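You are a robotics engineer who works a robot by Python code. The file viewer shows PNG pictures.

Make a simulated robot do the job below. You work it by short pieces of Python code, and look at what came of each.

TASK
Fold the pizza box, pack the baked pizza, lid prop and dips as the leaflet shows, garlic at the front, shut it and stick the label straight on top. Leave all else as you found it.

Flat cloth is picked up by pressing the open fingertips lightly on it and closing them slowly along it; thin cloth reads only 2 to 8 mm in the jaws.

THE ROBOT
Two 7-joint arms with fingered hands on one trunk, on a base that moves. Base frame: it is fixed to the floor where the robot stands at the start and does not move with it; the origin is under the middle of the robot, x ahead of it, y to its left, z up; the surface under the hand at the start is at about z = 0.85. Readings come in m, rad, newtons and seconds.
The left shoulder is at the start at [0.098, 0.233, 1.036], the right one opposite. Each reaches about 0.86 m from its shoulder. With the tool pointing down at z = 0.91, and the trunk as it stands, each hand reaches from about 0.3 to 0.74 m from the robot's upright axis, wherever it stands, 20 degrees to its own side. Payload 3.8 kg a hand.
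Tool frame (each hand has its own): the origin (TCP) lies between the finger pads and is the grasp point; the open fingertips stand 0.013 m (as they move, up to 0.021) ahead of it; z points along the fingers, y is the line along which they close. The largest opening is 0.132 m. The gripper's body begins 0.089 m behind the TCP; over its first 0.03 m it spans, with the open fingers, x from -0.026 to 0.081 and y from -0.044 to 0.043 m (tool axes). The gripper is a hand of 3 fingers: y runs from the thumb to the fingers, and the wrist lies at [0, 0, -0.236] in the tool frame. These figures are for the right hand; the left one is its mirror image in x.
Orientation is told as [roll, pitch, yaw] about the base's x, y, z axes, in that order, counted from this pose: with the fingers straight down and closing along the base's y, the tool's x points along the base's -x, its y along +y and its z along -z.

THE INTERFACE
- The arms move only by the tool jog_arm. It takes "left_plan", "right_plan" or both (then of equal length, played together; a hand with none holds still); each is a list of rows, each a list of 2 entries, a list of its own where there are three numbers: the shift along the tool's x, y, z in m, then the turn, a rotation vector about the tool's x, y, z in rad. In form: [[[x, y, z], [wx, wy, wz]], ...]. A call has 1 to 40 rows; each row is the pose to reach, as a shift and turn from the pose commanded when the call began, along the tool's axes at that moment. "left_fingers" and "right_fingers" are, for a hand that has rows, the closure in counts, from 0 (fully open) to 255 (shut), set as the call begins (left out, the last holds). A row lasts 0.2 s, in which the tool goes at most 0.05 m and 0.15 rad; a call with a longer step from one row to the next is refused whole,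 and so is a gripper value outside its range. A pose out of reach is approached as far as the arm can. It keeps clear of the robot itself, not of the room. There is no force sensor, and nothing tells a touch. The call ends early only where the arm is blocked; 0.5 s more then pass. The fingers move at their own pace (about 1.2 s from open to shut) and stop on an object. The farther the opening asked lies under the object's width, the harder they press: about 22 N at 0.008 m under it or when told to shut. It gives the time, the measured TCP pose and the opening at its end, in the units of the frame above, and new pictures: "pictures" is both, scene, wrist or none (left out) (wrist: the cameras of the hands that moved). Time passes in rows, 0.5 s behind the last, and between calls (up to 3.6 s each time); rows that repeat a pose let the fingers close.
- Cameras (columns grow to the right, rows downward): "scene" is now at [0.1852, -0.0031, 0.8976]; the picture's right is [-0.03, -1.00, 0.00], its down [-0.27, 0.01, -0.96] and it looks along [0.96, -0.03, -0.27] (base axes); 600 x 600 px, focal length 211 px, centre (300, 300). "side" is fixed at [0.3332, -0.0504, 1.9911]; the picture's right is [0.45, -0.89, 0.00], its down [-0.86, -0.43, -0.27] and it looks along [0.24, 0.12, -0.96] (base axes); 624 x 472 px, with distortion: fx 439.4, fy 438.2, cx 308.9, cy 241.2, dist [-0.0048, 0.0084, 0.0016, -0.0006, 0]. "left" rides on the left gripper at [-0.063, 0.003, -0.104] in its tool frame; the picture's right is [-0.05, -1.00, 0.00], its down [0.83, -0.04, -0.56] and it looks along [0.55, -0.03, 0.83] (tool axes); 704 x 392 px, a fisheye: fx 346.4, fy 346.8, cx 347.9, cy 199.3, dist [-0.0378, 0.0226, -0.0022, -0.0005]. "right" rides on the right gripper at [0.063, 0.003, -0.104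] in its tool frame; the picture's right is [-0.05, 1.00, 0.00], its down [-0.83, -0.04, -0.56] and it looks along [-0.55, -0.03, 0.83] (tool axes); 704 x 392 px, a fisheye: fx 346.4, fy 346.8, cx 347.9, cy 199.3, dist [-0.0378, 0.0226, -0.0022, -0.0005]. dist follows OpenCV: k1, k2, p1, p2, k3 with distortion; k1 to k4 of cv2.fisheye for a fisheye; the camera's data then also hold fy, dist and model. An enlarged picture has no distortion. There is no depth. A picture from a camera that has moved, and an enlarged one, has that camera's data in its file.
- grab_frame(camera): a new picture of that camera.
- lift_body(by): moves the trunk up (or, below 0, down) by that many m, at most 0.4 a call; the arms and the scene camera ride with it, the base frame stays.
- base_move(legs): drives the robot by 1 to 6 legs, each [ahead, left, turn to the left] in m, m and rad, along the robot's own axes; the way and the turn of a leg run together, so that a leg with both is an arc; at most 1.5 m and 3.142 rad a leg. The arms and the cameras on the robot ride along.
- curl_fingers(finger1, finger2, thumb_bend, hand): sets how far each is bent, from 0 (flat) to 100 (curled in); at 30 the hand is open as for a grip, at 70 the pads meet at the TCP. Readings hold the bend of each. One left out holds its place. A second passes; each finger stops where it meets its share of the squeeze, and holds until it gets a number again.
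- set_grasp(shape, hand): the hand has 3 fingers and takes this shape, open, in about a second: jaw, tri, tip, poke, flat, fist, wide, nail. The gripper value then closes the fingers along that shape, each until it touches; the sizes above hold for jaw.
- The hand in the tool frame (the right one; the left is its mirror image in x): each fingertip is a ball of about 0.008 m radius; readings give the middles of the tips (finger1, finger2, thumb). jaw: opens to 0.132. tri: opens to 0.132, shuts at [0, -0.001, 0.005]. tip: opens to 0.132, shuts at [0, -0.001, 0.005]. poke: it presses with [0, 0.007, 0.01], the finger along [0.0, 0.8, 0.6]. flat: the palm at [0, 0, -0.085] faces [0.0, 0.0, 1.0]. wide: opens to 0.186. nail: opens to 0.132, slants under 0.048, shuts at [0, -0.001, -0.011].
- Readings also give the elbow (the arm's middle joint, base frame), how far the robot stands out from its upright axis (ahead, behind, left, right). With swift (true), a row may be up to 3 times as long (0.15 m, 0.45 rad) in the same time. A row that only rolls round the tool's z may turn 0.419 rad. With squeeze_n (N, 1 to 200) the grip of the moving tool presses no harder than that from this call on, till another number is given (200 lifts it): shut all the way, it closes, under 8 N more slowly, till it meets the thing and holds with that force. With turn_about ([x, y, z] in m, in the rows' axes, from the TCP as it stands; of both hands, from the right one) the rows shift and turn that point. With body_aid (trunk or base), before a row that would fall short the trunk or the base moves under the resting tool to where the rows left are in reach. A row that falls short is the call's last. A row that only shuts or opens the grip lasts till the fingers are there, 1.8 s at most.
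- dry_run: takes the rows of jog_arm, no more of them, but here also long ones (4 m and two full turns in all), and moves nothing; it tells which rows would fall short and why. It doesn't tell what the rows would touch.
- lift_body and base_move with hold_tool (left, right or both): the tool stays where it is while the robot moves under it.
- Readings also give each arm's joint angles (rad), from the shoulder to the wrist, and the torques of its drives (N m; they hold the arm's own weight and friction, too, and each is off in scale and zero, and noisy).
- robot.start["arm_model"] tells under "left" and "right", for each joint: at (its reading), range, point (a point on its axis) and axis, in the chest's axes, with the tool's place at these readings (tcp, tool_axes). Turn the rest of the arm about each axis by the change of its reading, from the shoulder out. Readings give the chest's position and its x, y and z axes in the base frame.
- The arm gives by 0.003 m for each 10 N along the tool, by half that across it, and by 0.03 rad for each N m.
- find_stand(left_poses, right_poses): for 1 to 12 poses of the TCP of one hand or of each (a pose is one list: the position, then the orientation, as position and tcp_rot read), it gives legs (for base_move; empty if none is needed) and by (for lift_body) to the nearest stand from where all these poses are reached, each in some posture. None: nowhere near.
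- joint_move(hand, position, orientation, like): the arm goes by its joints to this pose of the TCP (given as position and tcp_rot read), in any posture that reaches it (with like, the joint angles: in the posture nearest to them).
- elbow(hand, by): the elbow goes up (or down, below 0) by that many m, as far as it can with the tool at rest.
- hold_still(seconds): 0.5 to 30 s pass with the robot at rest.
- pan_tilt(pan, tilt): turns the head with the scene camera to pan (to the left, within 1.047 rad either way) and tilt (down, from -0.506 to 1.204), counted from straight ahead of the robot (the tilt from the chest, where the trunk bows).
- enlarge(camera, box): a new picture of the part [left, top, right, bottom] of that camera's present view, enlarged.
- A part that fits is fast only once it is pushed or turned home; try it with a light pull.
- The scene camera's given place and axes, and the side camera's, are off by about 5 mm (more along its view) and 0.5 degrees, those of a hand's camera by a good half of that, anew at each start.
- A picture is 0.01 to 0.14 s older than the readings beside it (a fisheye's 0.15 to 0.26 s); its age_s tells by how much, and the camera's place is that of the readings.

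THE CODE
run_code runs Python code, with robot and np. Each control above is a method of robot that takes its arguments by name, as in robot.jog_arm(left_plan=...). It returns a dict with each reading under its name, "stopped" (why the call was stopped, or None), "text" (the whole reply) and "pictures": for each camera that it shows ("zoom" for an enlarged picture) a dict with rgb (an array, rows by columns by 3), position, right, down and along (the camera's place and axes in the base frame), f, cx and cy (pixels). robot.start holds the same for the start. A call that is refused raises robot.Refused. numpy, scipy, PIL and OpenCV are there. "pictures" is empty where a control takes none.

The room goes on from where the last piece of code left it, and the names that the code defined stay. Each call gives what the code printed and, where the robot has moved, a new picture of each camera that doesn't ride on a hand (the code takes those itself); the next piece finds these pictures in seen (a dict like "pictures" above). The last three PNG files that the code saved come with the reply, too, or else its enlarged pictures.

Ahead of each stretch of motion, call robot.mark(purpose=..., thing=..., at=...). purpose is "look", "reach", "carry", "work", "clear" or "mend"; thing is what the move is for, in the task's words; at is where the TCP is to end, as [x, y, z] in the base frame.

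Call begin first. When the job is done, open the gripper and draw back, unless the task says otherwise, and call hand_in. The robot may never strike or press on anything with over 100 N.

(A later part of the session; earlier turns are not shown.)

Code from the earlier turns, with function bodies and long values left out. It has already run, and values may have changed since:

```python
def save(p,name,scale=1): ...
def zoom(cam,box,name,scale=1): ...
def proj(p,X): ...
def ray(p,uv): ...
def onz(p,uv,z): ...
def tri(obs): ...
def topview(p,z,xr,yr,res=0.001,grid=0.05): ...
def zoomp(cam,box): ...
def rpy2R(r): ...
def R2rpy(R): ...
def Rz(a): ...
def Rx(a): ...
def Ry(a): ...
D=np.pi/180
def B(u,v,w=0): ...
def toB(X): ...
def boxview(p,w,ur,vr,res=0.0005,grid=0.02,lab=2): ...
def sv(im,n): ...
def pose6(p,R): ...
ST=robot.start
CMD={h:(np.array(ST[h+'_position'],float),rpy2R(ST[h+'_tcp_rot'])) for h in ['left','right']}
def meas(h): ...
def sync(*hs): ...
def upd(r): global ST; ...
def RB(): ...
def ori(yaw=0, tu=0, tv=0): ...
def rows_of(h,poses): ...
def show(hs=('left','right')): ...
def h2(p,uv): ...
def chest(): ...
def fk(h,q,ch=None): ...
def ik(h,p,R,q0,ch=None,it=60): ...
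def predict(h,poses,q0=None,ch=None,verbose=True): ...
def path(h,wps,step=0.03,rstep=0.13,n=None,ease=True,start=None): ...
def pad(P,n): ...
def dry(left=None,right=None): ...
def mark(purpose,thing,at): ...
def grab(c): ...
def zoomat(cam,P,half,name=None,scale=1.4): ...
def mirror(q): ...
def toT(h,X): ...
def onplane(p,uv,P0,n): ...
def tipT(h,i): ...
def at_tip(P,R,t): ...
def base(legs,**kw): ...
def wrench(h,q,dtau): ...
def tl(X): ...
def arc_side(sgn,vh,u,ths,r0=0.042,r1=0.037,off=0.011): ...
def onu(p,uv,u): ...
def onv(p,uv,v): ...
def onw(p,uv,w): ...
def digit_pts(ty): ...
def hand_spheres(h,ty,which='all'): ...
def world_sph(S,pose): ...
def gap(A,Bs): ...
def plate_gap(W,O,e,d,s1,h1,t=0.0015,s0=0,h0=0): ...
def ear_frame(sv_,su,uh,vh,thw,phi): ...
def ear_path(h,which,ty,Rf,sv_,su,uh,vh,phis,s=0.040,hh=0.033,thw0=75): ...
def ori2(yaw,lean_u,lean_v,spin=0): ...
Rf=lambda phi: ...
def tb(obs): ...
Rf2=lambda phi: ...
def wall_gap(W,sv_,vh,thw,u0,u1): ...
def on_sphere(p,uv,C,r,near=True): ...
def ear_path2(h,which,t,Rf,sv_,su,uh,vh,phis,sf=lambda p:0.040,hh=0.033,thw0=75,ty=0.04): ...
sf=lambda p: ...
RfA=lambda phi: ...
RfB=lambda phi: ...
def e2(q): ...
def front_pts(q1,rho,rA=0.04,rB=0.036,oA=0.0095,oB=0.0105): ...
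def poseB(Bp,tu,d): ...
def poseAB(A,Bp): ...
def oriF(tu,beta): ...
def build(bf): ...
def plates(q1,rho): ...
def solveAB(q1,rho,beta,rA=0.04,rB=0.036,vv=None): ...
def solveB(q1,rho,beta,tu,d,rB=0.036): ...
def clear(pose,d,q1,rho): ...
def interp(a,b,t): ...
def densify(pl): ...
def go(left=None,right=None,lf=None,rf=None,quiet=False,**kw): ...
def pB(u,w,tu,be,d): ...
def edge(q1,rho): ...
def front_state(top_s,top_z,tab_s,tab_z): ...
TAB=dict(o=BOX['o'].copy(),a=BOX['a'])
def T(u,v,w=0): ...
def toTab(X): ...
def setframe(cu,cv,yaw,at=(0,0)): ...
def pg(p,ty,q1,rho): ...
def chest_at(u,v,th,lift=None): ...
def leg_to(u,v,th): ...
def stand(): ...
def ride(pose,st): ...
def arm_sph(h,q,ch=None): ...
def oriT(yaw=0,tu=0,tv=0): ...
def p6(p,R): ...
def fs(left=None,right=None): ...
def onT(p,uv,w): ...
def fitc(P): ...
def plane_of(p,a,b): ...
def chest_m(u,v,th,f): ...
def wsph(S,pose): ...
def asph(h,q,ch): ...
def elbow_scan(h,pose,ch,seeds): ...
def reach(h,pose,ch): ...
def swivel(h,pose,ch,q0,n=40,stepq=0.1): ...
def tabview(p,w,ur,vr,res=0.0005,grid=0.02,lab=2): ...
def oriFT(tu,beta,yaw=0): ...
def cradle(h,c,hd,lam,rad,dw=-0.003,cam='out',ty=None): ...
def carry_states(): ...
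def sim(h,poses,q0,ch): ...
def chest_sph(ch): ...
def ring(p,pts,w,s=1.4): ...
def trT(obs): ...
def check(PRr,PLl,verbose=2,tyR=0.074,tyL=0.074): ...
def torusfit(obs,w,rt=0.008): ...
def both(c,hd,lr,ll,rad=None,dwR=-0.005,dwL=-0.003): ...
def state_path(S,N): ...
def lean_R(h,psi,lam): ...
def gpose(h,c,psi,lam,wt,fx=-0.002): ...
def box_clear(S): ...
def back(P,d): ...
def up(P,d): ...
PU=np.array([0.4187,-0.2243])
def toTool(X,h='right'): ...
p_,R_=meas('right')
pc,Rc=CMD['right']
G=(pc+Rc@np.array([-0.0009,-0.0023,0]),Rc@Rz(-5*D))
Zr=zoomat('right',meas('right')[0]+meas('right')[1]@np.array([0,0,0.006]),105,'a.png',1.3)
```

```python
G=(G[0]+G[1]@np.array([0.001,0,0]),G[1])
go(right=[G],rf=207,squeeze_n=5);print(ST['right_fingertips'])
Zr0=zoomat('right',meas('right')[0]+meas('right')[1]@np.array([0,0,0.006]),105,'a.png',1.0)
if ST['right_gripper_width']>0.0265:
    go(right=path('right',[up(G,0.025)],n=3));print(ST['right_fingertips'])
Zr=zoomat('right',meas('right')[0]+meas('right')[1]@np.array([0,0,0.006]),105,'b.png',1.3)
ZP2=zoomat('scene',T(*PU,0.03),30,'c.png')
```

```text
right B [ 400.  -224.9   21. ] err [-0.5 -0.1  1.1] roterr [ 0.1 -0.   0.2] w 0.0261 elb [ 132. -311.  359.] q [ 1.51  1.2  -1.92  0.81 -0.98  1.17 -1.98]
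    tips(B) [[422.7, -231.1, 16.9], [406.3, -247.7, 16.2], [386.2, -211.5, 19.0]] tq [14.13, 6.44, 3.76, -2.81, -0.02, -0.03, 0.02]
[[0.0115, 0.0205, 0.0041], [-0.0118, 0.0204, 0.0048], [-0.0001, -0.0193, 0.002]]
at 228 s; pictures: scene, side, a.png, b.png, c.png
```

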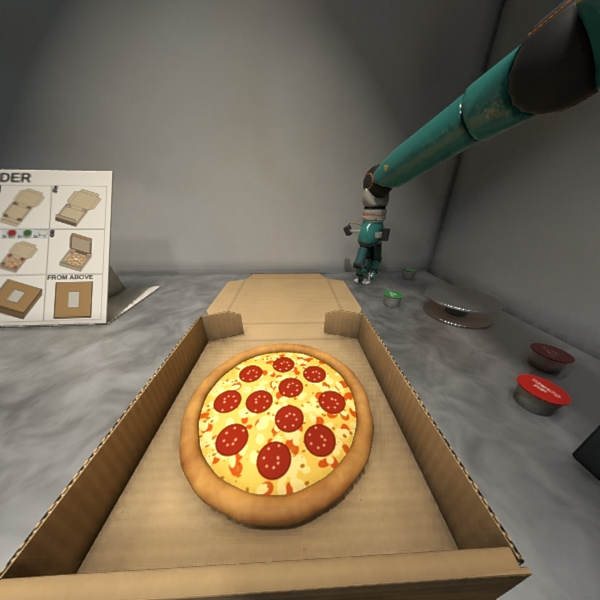

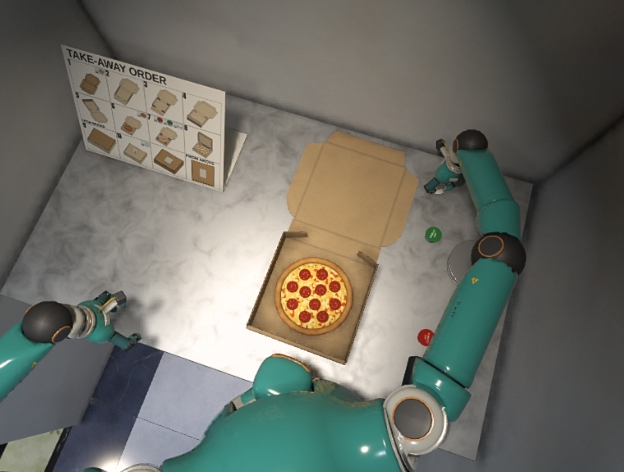

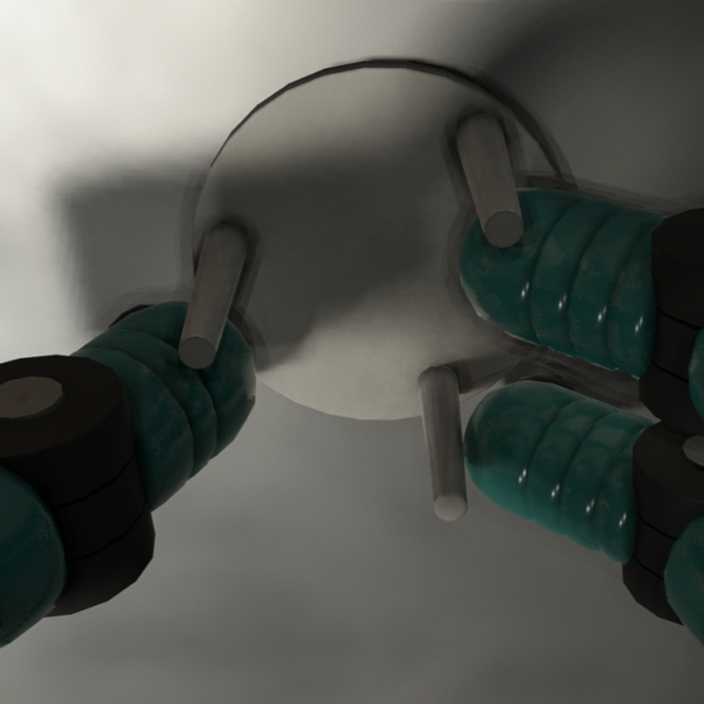

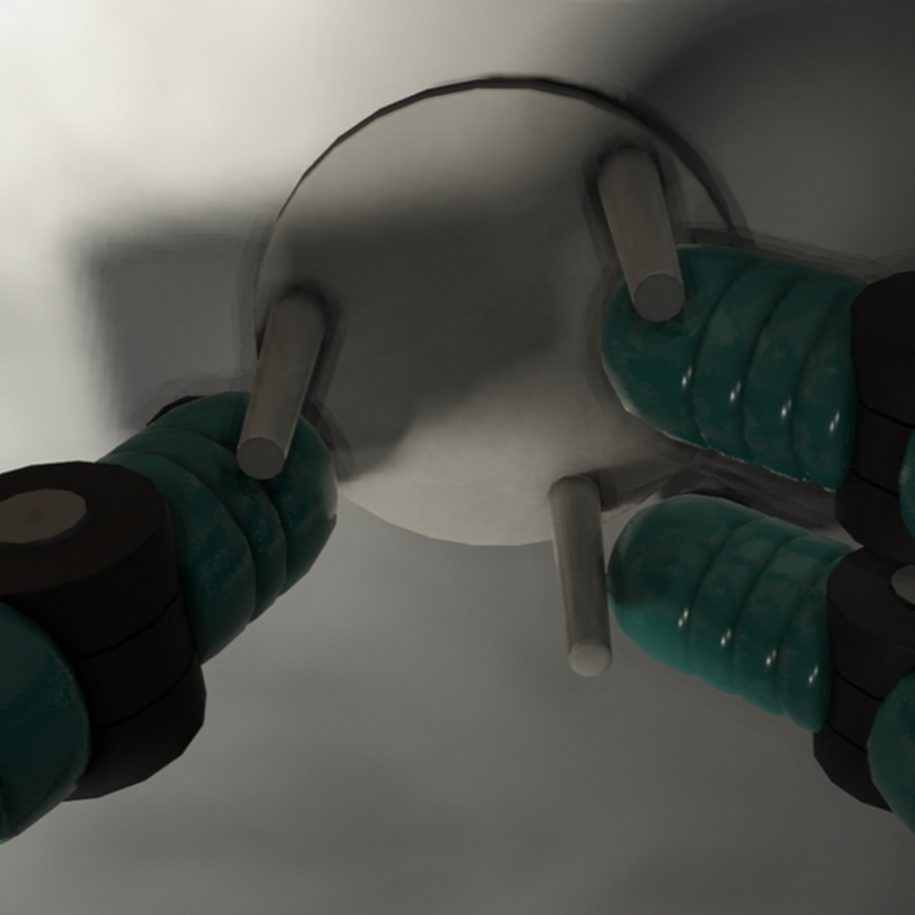

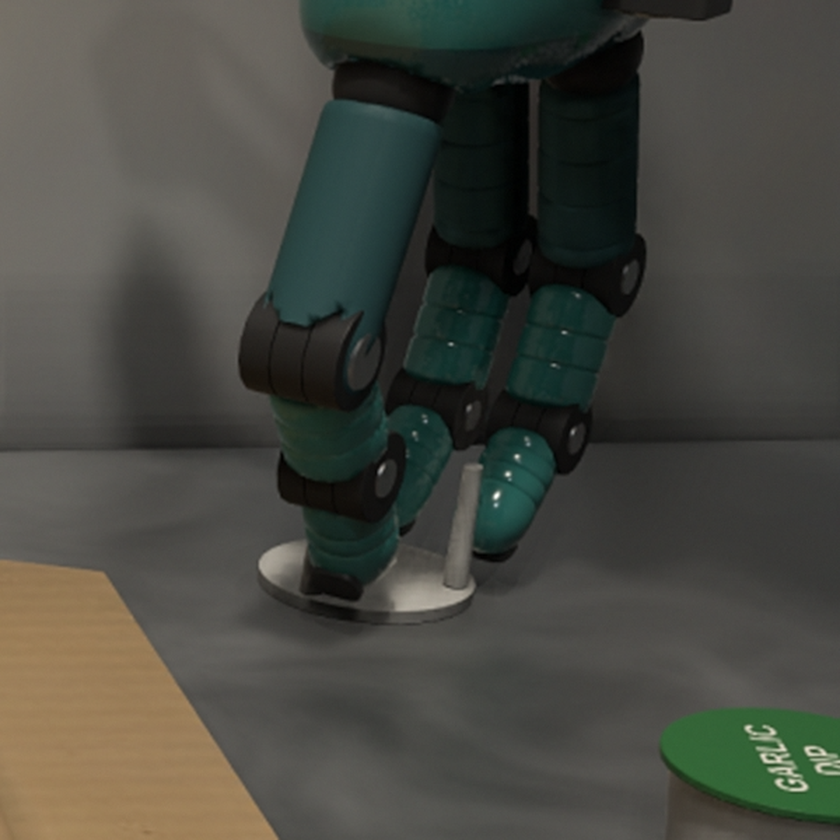

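```python
go(right=path('right',[up(G,0.015)],n=2));print(ST['right_fingertips'])
Zr=zoomat('right',meas('right')[0]+meas('right')[1]@np.array([0,0,0.006]),105,'b.png',1.3)
ZP2=zoomat('scene',T(*PU,0.03),30,'c.png')
```

```text
right B [ 400.6 -225.9   36. ] err [ 0.1 -1.1  1.1] roterr [ 0.1 -0.   0.2] w 0.0245 elb [ 128. -312.  368.] q [ 1.54  1.22 -1.92  0.83 -0.99  1.19 -1.96]
    tips(B) [[423.9, -232.5, 29.6], [406.9, -248.6, 31.2], [385.6, -210.7, 32.0]] tq [13.87, 6.32, 3.89, -2.78, -0.06, 0.04, 0.05]
[[0.0116, 0.0212, 0.0064], [-0.0118, 0.0204, 0.0048], [0.0003, -0.0214, 0.004]]
at 229 s; pictures: scene, side, b.png, c.png
```

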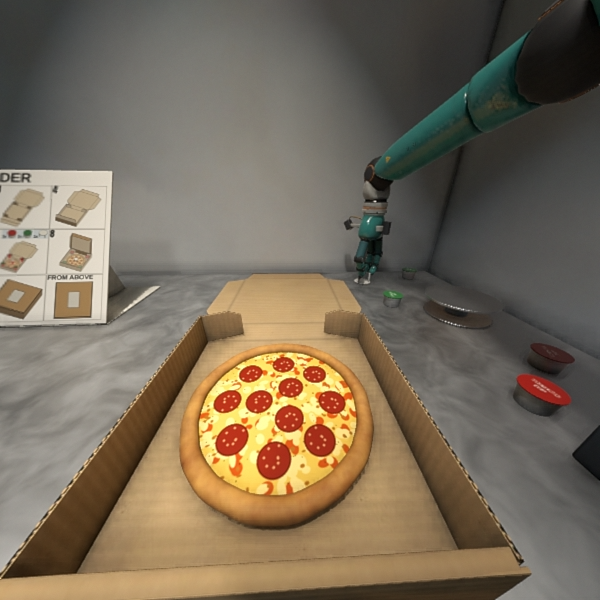

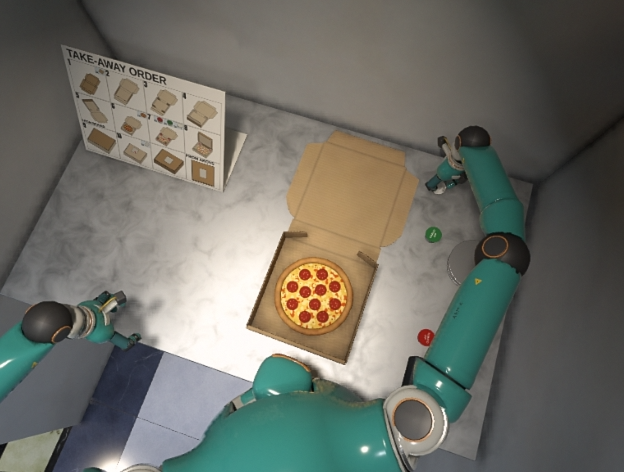

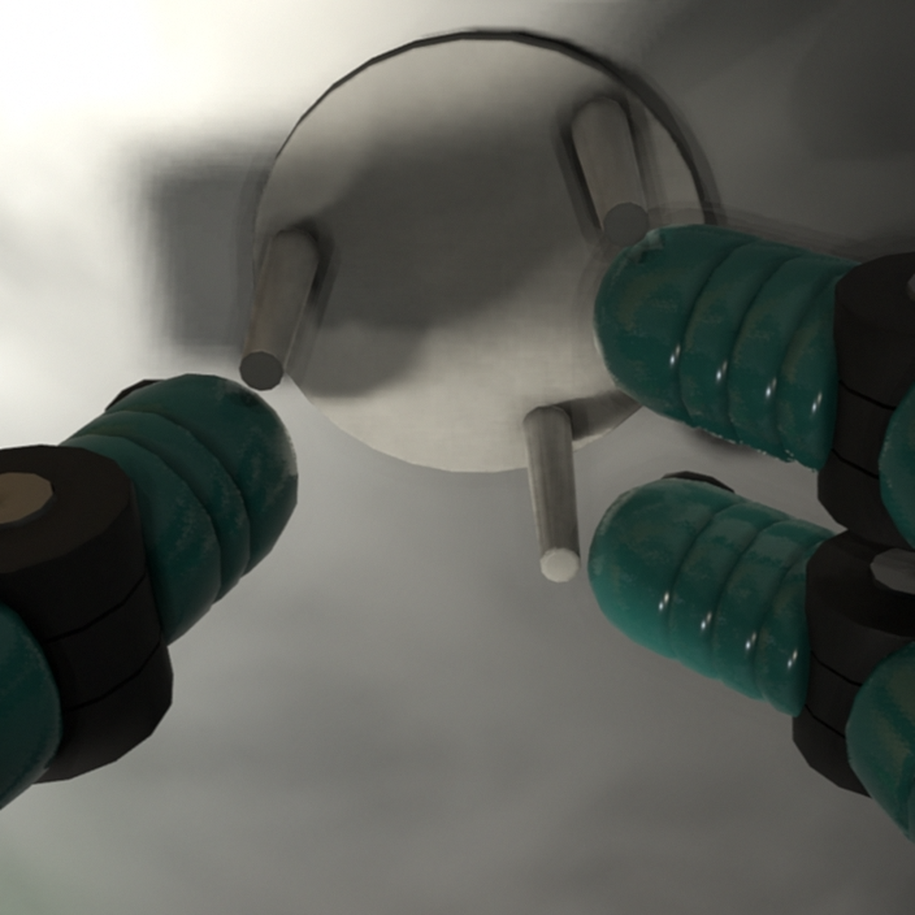

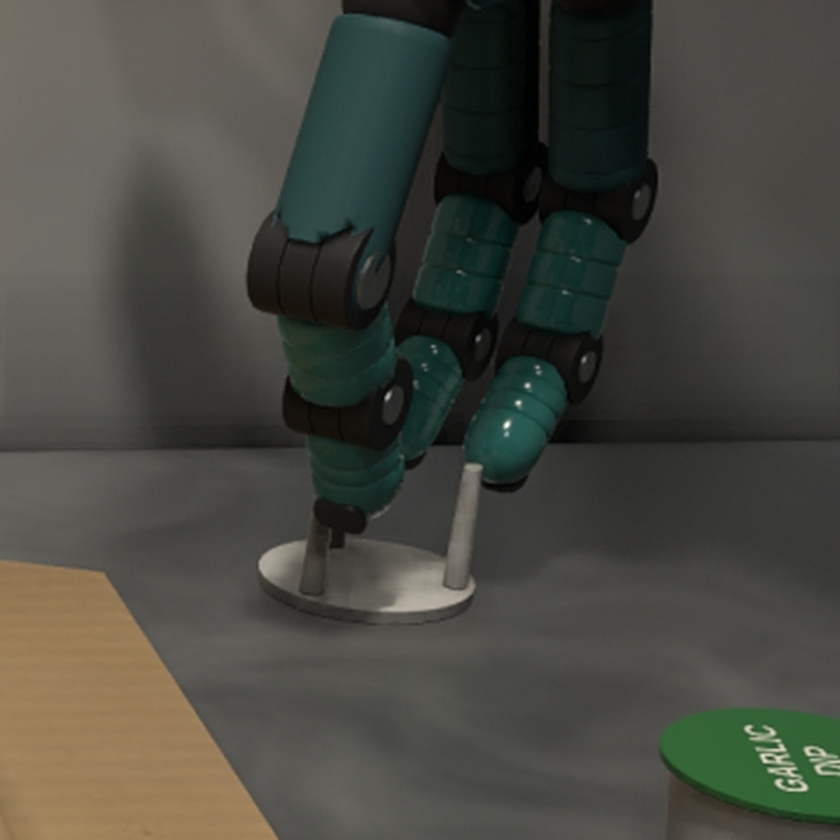

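```python
pR=grab('right');save(pR,'a.png',1.6)
zS=zoomat('side',T(0.414,-0.222,0.01),45,'b.png',1.4)
pS=grab('side');save(pS,'c.png',1.8)
print(toTab(meas('right')[0]),ST['right_gripper_width'],ST['right_fingertips'])
```

```text
[ 0.40590765 -0.22044798  0.036     ] 0.0245 [[0.0116, 0.0212, 0.0064], [-0.0118, 0.0204, 0.0048], [0.0003, -0.0214, 0.004]]
at 229 s; pictures: a.png, b.png, c.png
```

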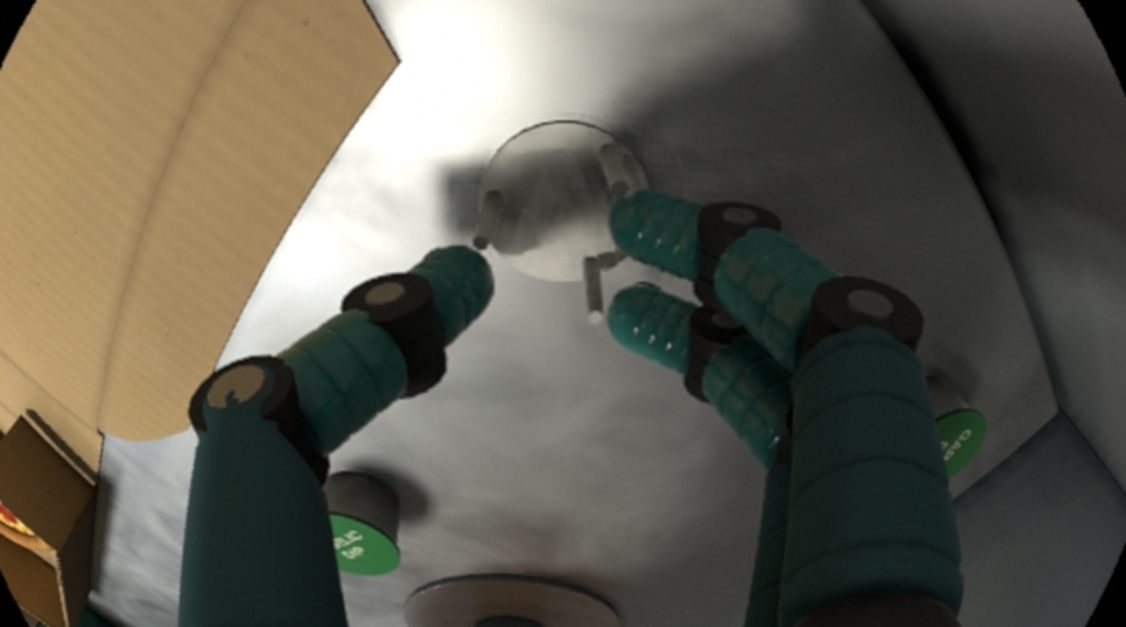

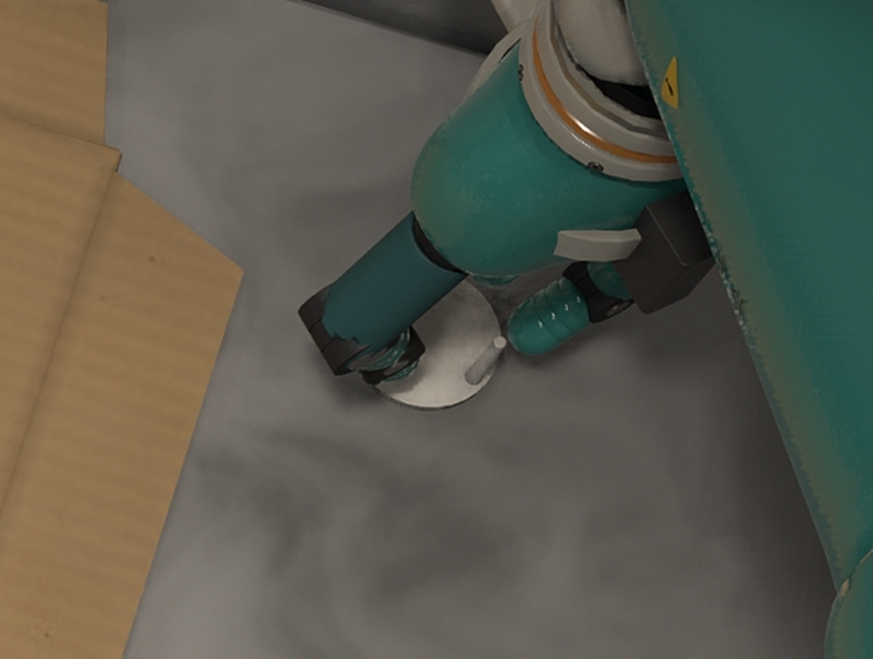

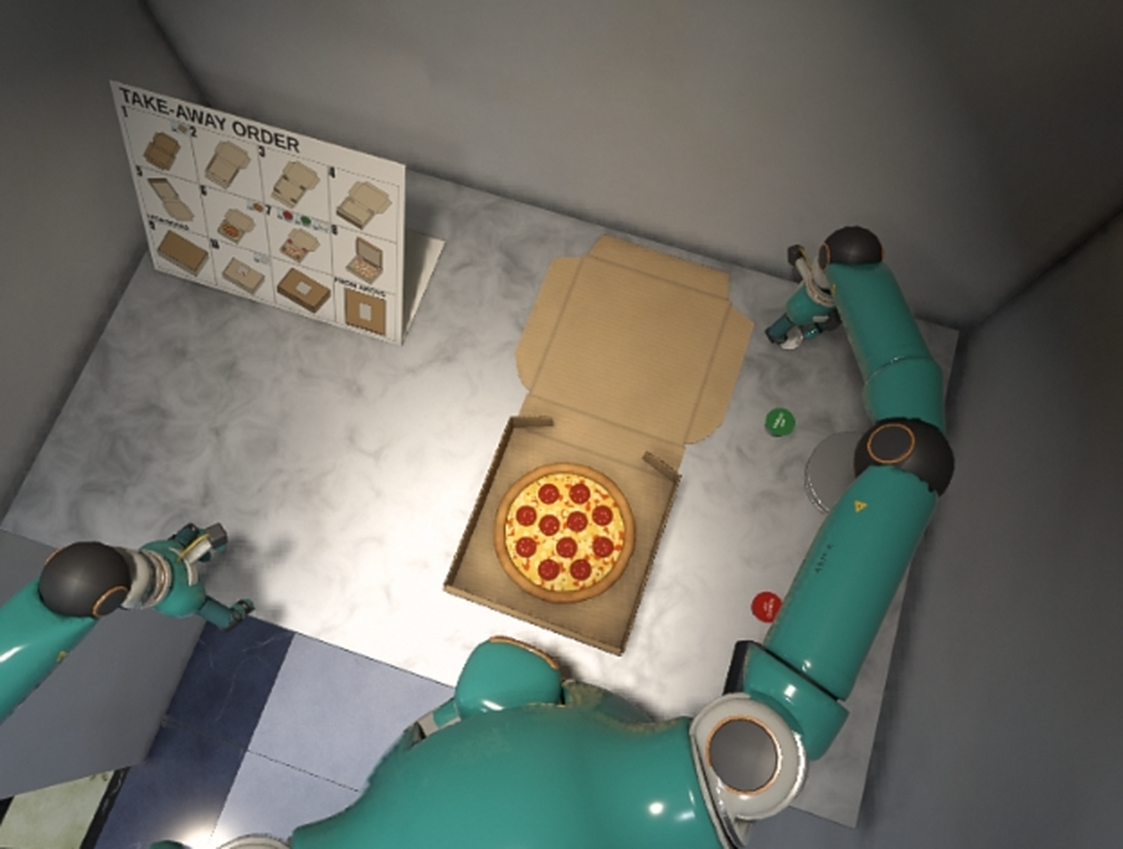

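```python
zR=zoom('right',[260,60,460,220],'a.png',1.6)
print(zR['rgb'].shape, zR['f'],zR['cx'],zR['cy'])
print(ST.keys())
print(ST['text'][:1500])
```

```text
(704, 704, 3) 1106.6 306.4 564.5
dict_keys(['stopped', 'text', 'time', 'left_position', 'left_tcp_rot', 'left_gripper_width', 'left_shape', 'left_bend', 'left_fingertips', 'left_joint angles', 'left_joint torques', 'left_elbow', 'right_position', 'right_tcp_rot', 'right_gripper_width', 'right_shape', 'right_bend', 'right_fingertips', 'right_joint angles', 'right_joint torques', 'right_elbow', 'trunk travel left (down, up)', 'robot x, y, heading', 'stands out', 'chest position', 'chest axes', 'head pan, tilt', 'pictures', 'arm_model', "left joints allow a turn about the tool's z of", "right joints allow a turn about the tool's z of", 'cut short'])
time: 228.6
left_position: [0.2345, 0.3498, 1.0206]
left_tcp_rot: [0.003, -0.175, -0.468]
left_gripper_width: 0.0674
left_shape: jaw
left_bend: [50.0, 50.0, 49.0]
left_fingertips: [[-0.0124, 0.0414, 0.0064], [0.0116, 0.0423, 0.0048], [-0.0004, -0.0429, 0.0032]]
left_joint angles: [1.634, 1.681, -1.375, 2.236, -1.271, 1.274, -1.881]
left_joint torques: [9.28, 2.84, 3.76, 0.94, -0.33, -0.2, -0.2]
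left_elbow: [-0.0988, 0.3871, 1.2821]
right_position: [0.9162, -0.1588, 0.886]
right_tcp_rot: [-0.001, 0.002, -2.229]
right_gripper_width: 0.0245
right_shape: jaw
right_bend: [62.0, 63.0, 63.0]
right_fingertips: [[0.0116, 0.0212, 0.0064], [-0.0118, 0.0204, 0.0048], [0.0003, -0.0214, 0.004]]
right_joint angles: [1.543, 1.218, -1.916, 0.827, -0.99, 1.194, -1.965]
right_joint torques: [13.87, 6.32, 3.89, -2.78, -0.06, 0.04, 0.05]
right_elbow: [0.6557, -0.2768, 1.2176]
right joints allow a turn about the tool's z of: [5.061, -1.047]
trunk travel left (down, up): [-0.475, 0.007]
robot x, y, heading: [0.1565, -0.0935, 0.728]
stands out: [0.613, 0.28, 0.606, 0.616]
chest position: [0.1459, -0.1044, 1.179]
chest axes: [[0.7381, 0.659, -0.1449], [-0.666, 0.746, 0.0], [0.108, 0.0965, 0.9895]]
head pan, tilt: [-0.648, 0.449]
at 229 s; pictures: a.png
```

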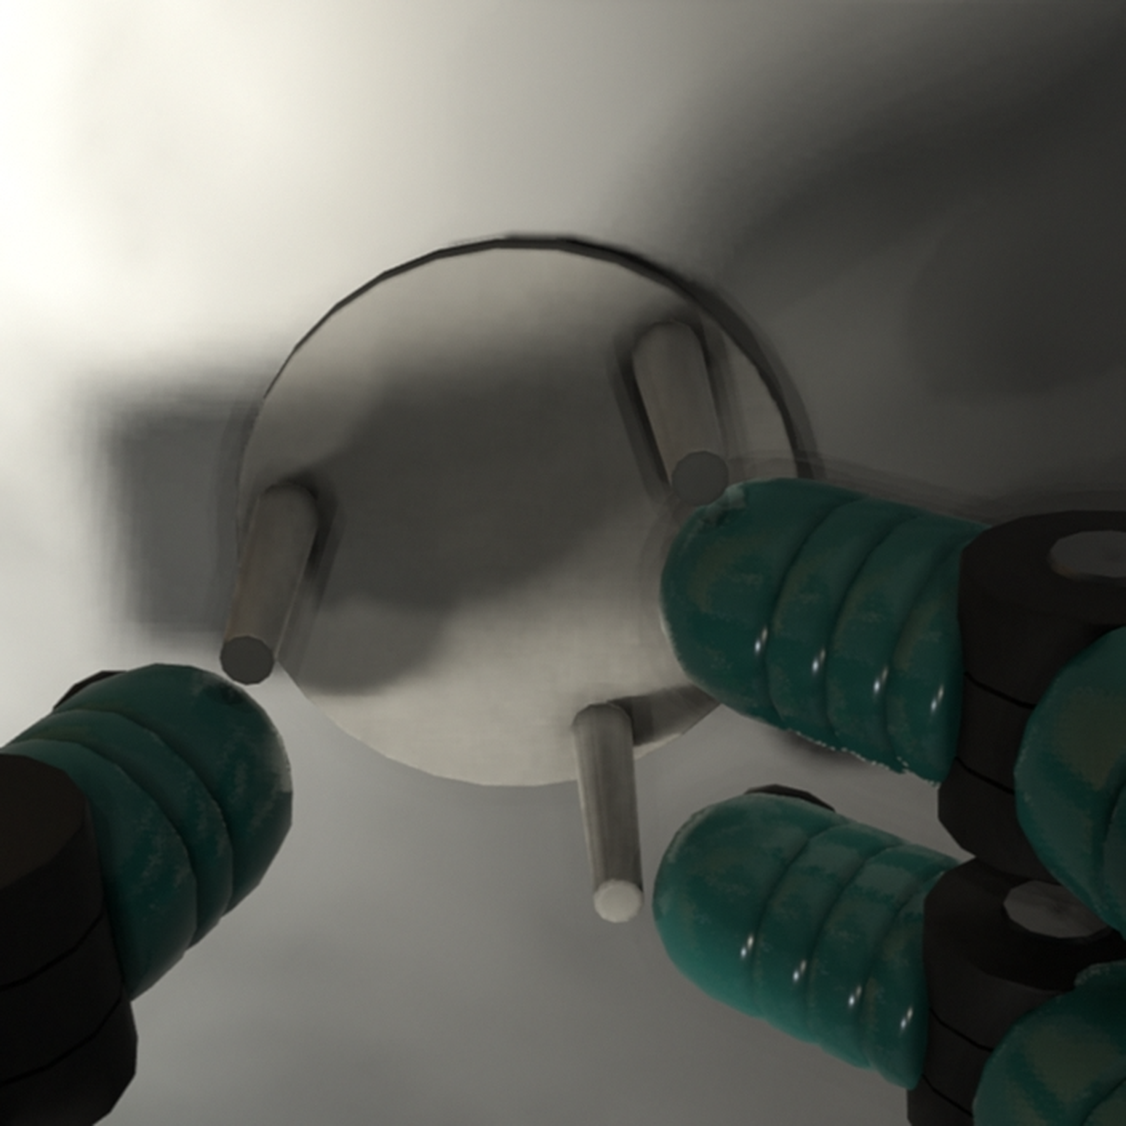

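```python
s=1.6
rim=[(520,247),(385,277),(296,350),(243,470),(300,690),(400,762),(510,786),(690,730),(798,470),(750,360),(670,290)]
print(ring(zR,rim,0.002,s))
legs_base=[(287,508),(668,350),(602,725)]
legs_tip=[(247,658),(698,477),(618,899)]
lb=np.array([onT(zR,np.array(x)/s,0.002) for x in legs_base]);lt=np.array([onT(zR,np.array(x)/s,0.027) for x in legs_tip])
print(lb.round(4),lb.mean(0).round(4));print(lt.round(4),lt.mean(0).round(4))
for w in (0.024,0.027,0.030):
    lt=np.array([onT(zR,np.array(x)/s,w) for x in legs_tip]);c=lt.mean(0);print(w,c.round(4),[(round(np.hypot(*(l-c)[:2]),4),round(np.arctan2((l-c)[1],(l-c)[0])/D)) for l in lt])
c=lb.mean(0);print([(round(np.hypot(*(l-c)[:2]),4),round(np.arctan2((l-c)[1],(l-c)[0])/D)) for l in lb])
for t in ST['right_fingertips']:
    p,R=meas('right');print(toTab(p+R@np.array(t)).round(4))
print(Rz(-TAB['a'])@meas('right')[1])
```

```text
(array([ 0.41221282, -0.21751624]), 0.02327393749987659, array([ 0.00001409,  0.0002018 ,  0.00008355, -0.00023177,  0.00002672, -0.00000641,  0.00002132,  0.00004026,  0.00001068, -0.0000219 , -0.00014101]))
[[ 0.4019 -0.2014  0.002 ]
 [ 0.4315 -0.2159  0.002 ]
 [ 0.4042 -0.2344  0.002 ]] [ 0.4125 -0.2173  0.002 ]
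[[ 0.4004 -0.202   0.027 ]
 [ 0.4306 -0.2167  0.027 ]
 [ 0.4028 -0.2356  0.027 ]] [ 0.4113 -0.2181  0.027 ]
0.024 [ 0.4102 -0.2191  0.024 ] [(0.0199, 124), (0.0199, 4), (0.02, -116)]
0.027 [ 0.4113 -0.2181  0.027 ] [(0.0194, 124), (0.0194, 4), (0.0195, -116)]
0.03 [ 0.4124 -0.2171  0.03  ] [(0.0189, 124), (0.0189, 4), (0.019, -116)]
[(0.0191, 124), (0.019, 4), (0.0191, -116)]
[ 0.429  -0.2276  0.0296]
[ 0.4116 -0.2433  0.0312]
[ 0.3912 -0.2049  0.032 ]
[[ 0.71827415  0.6957598   0.00074079]
 [ 0.69575732 -0.71827384  0.00210979]
 [ 0.002      -0.001      -0.9999975 ]]
at 229 s; pictures: none, as the robot has not moved
```

```python
PC=np.array([0.4123,-0.2174])
Rn=oriT(154)
print((Rz(-TAB['a'])@Rn)[:,1], np.arctan2(*(Rz(-TAB['a'])@Rn)[[1,0],1])/D)
Pn=(T(PC[0],PC[1],0.034),Rn)
mark('mend','lid prop',T(PC[0],PC[1],0.0))
r=upd(robot.set_grasp(shape='nail',hand='right'));print(ST['right_fingertips'],ST['right_gripper_width'],r['stopped'])
P=path('right',[(T(0.410,-0.218,0.042),oriT(190)),Pn],step=0.02,rstep=0.14)
go(right=P,rf=150)
print(ST['right_fingertips'],ST['right_gripper_width'],ST['right_bend'])
zR=zoom('right',[230,70,470,270],'a.png',1.6)
zS=zoomat('side',T(0.414,-0.222,0.01),45,'b.png',1.4)
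zH=zoomat('scene',T(0.412,-0.217,0.025),30,'c.png',1.4)
```

```text
[-0.43837115 -0.89879405  0.        ] -116.00000000000001
[[0.012, 0.0714, 0.0059], [-0.0117, 0.0684, 0.0066], [-0.0002, -0.0732, 0.0047]] 0.123 None
right B [ 407.6 -223.4   35.3] err [ 0.6 -0.7  1.3] roterr [0.1 0.  0.1] w 0.0545 elb [ 131. -297.  365.] q [ 1.58  1.17 -2.04  0.76 -0.87  1.18 -0.8 ]
    tips(B) [[404.0, -260.9, 43.1], [381.8, -251.8, 41.1], [422.1, -191.0, 43.5]] tq [14.66, 6.51, 3.29, -3.16, -0.16, -0.1, 0.04]
[[0.0123, 0.0355, -0.0079], [-0.0117, 0.0365, -0.0059], [-0.0003, -0.0356, -0.0081]] 0.0545 [56.0, 55.0, 42.0]
at 232 s; pictures: scene, side, a.png, b.png, c.png
```

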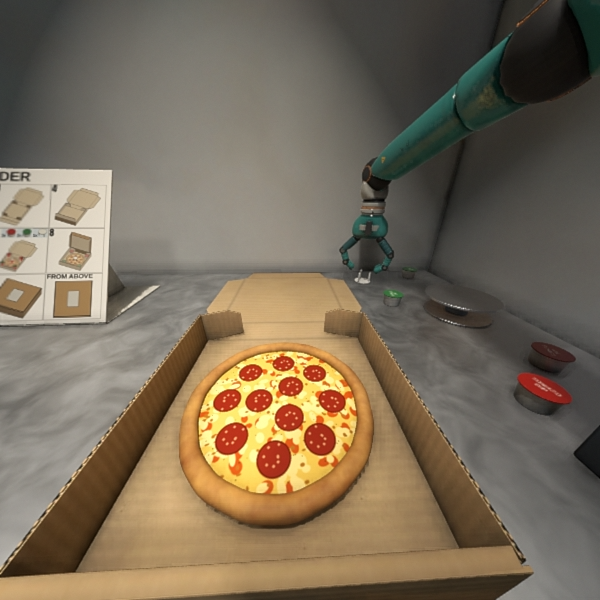

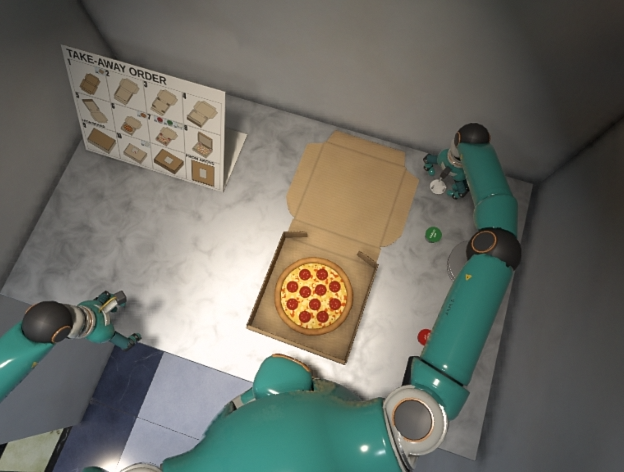

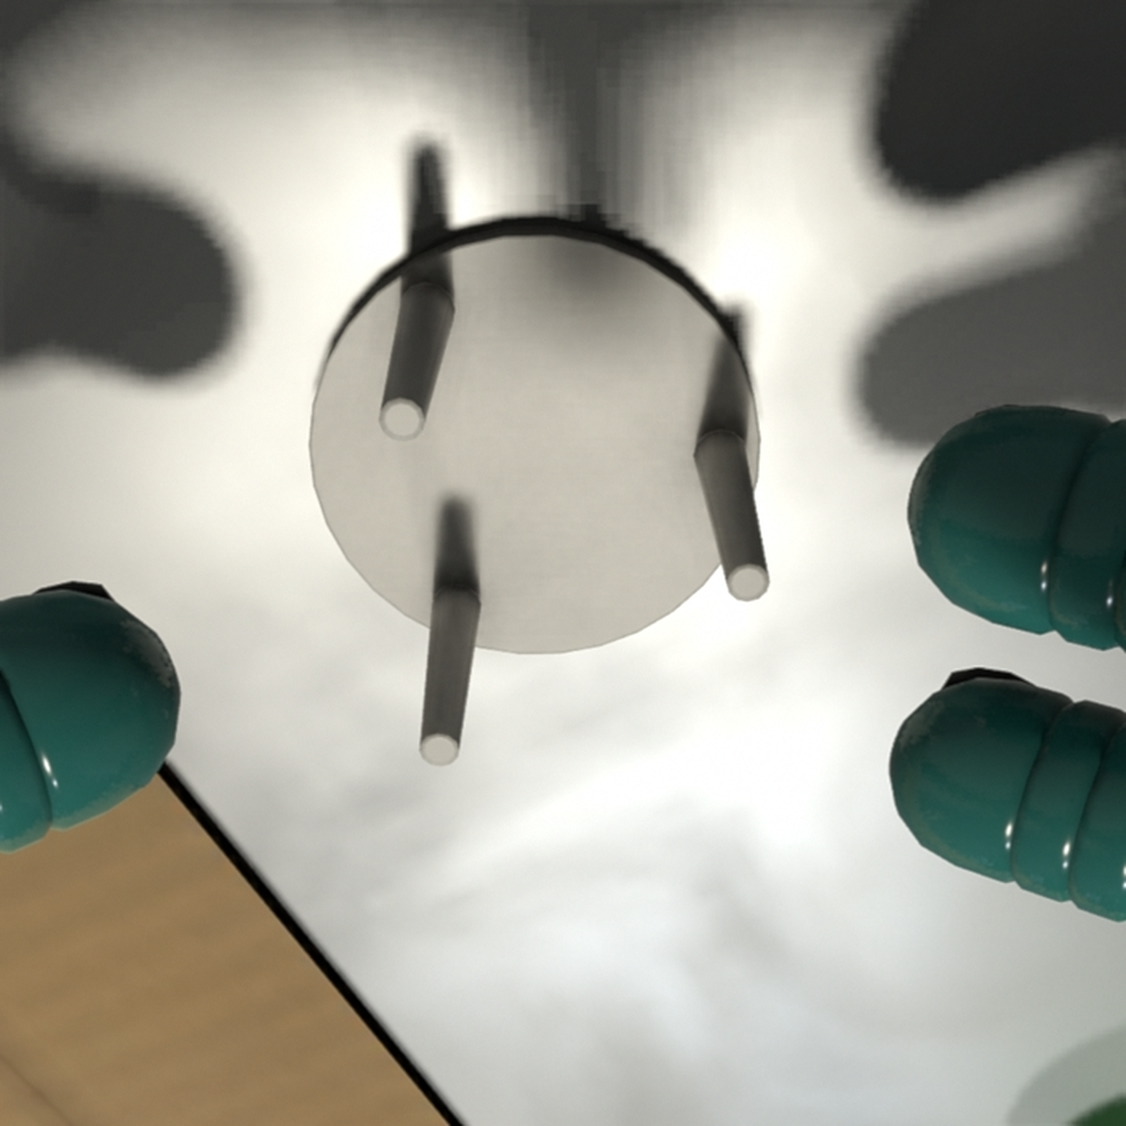

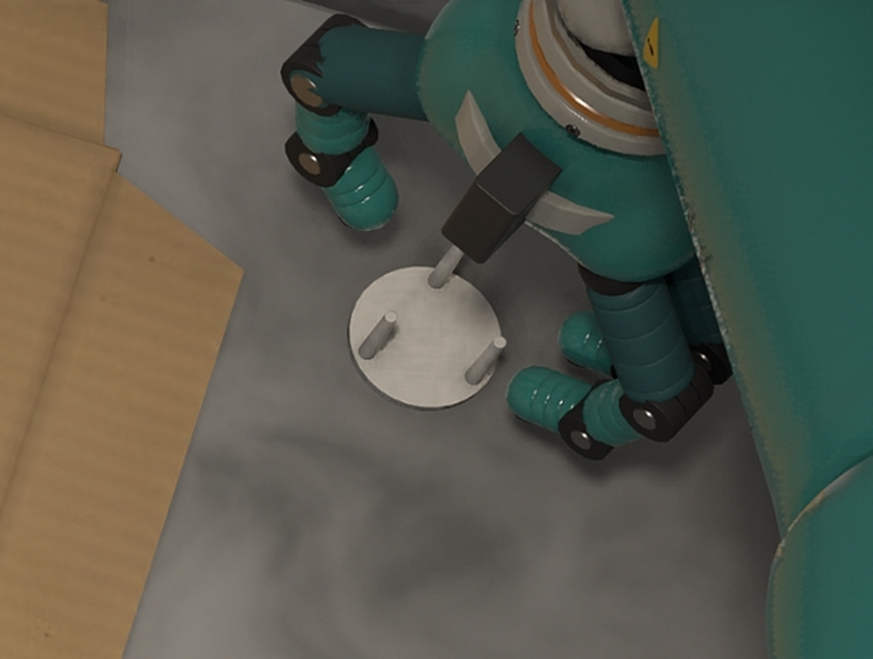

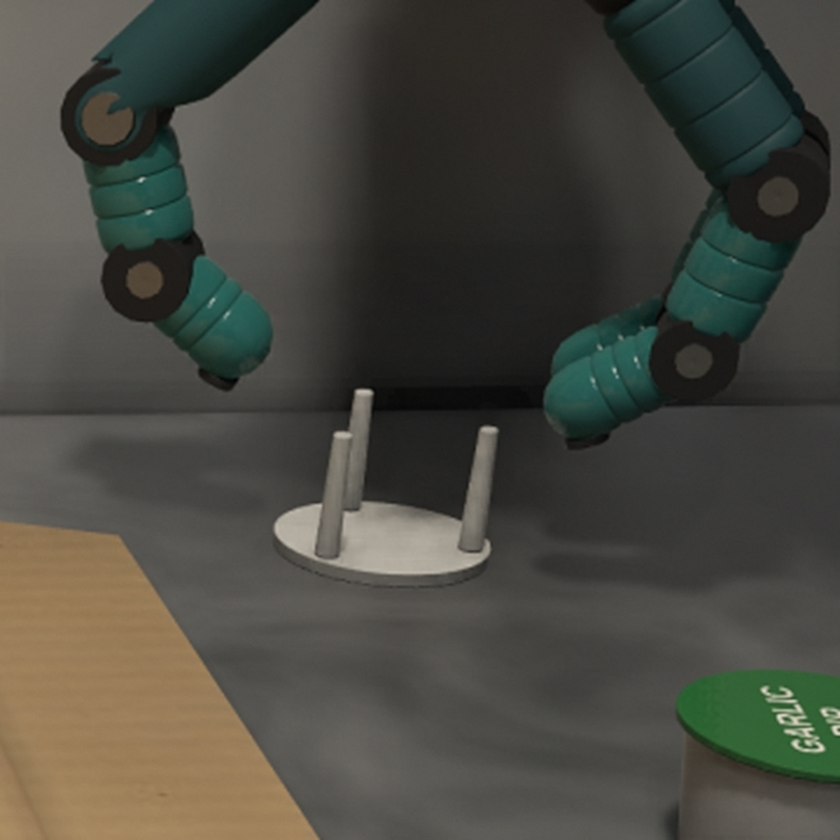

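```python
rim=[(540,234),(420,265),(330,360),(311,450),(350,560),(420,622),(540,653),(660,622),(758,440),(730,330),(650,260)]
c,r_,e=ring(zR,rim,0.002,1.6);print(c,r_)
lb=np.array([onT(zR,np.array(x)/1.6,0.002) for x in [(427,302),(721,452),(456,603)]]);print(lb.mean(0),[(round(np.hypot(*(l-c.tolist()-0 if False else l[:2]-c)),4),round(np.arctan2(l[1]-c[1],l[0]-c[0])/D)) for l in lb])
print(toTool(T(c[0],c[1],0.002),'right'))
```

```text
[ 0.41428634 -0.21734656] 0.022681525014097738
[ 0.41466184 -0.21729741  0.002     ] [(0.0193, 4), (0.0185, -116), (0.0186, 123)]
[ 0.00093188 -0.00123244  0.03330162]
at 232 s; pictures: none, as the robot has not moved
```

```python
tq0=np.array(ST['right_joint torques'])
Pd=(T(0.4135,-0.2160,-0.0025),Rn)
go(right=path('right',[(T(0.4135,-0.2160,0.015),Rn),Pd],step=0.009),rf=168)
print(toTab(meas('right')[0]),ST['right_fingertips'],ST['right_gripper_width'],np.array(ST['right_joint torques'])-tq0)
zR=zoom('right',[230,110,470,310],'a.png',1.6)
zH=zoomat('scene',T(0.412,-0.217,0.015),25,'c.png',1.4)
```

```text
right B [ 408.3 -222.9   -2.3] err [ 0.1 -1.6  0.2] roterr [ 0.1 -0.   0.2] w 0.0436 elb [ 136. -286.  338.] q [ 1.5   1.11 -2.01  0.68 -0.85  1.15 -0.83]
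    tips(B) [[406.2, -254.7, 8.3], [384.9, -245.5, 9.2], [421.9, -194.2, 9.1]] tq [14.64, 7.29, 2.83, -3.03, -0.13, -0.11, 0.08]
[ 0.41359029 -0.21761478 -0.0023    ] [[0.0113, 0.0298, -0.0106], [-0.0119, 0.0302, -0.0115], [0.0005, -0.0318, -0.0114]] 0.0436 [-0.02  0.78 -0.46  0.13  0.03 -0.01  0.04]
at 234 s; pictures: scene, side, a.png, c.png
```

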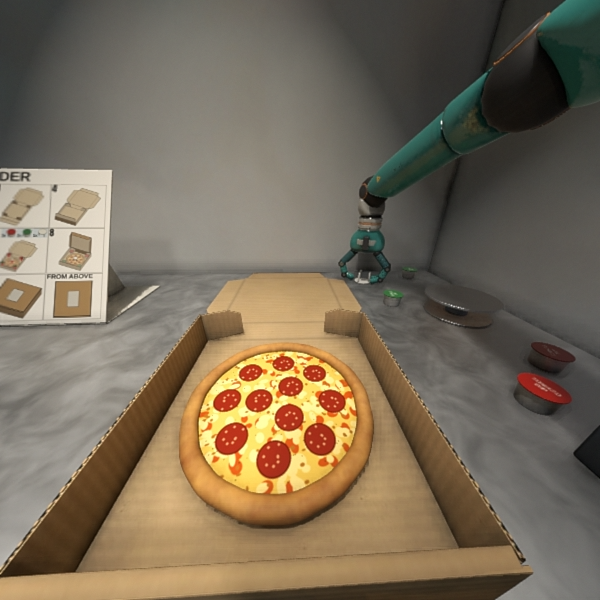

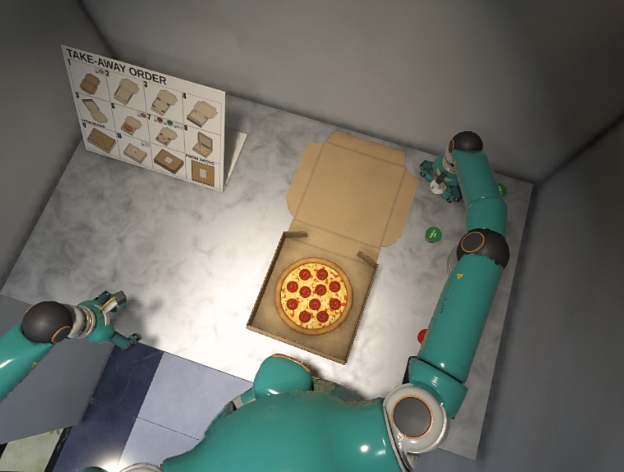

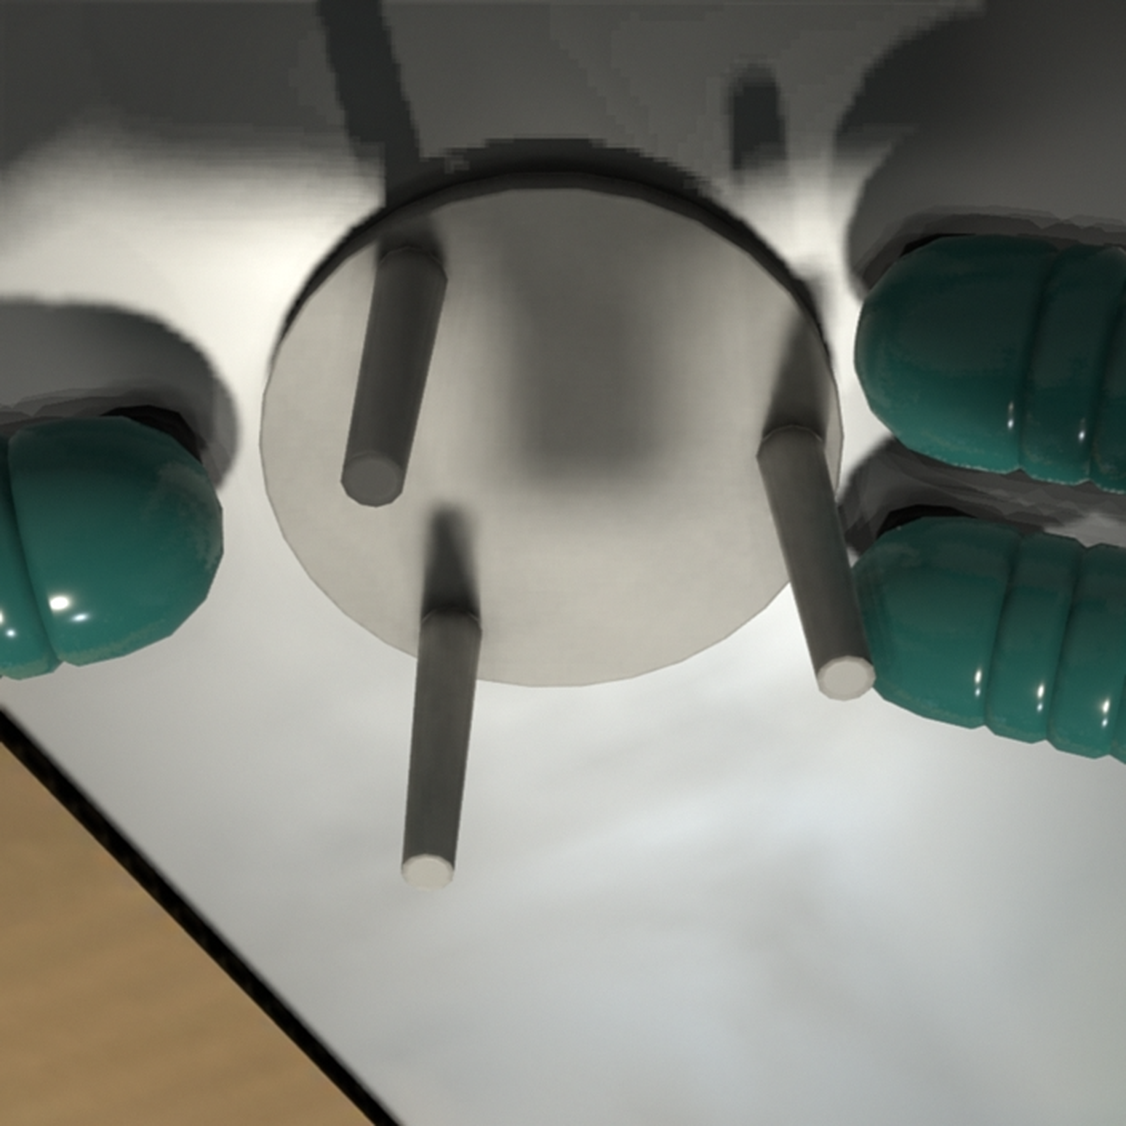

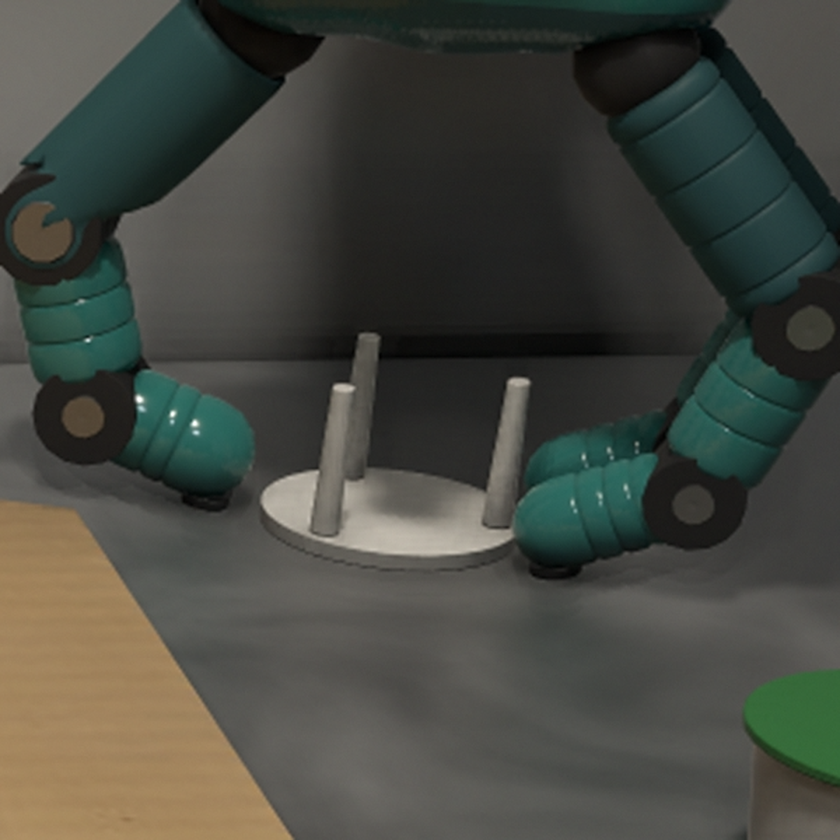

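```python
Pd2=(T(0.4135,-0.2160,-0.0042),Rn)
go(right=[Pd2],quiet=True)
print(toTab(meas('right')[0]),ST['right_fingertips'],ST['right_gripper_width'],np.array(ST['right_joint torques'])-tq0)
go(right=[Pd2]*3,rf=255,squeeze_n=5)
print(toTab(meas('right')[0]),ST['right_fingertips'],ST['right_gripper_width'],np.array(ST['right_joint torques'])-tq0)
zR=zoom('right',[230,110,470,310],'a.png',1.6)
zH=zoomat('scene',T(0.412,-0.217,0.015),22,'c.png',1.4)
```

```text
[ 0.41341999 -0.21809541 -0.0024    ] [[0.0113, 0.0298, -0.0106], [-0.0119, 0.0302, -0.0115], [0.0005, -0.0318, -0.0114]] 0.0433 [-2.04 -0.84 -0.31  0.19  0.22 -0.02 -0.07]
right B [ 407.3 -222.3   -2.3] err [-0.8 -1.   1.9] roterr [-0.1 -0.   0.1] w 0.0349 elb [ 136. -286.  338.] q [ 1.49  1.11 -2.01  0.68 -0.85  1.14 -0.83]
    tips(B) [[407.7, -249.7, 9.6], [386.0, -239.8, 8.5], [418.7, -198.0, 9.9]] tq [13.28, 5.51, 2.94, -2.73, 0.14, -0.11, -0.01]
[ 0.41267183 -0.21697727 -0.0023    ] [[0.0118, 0.0248, -0.0119], [-0.0121, 0.0248, -0.0108], [0.0003, -0.0268, -0.0122]] 0.0349 [-1.38 -1.   -0.35  0.43  0.3  -0.01 -0.05]
at 236 s; pictures: scene, side, a.png, c.png
```

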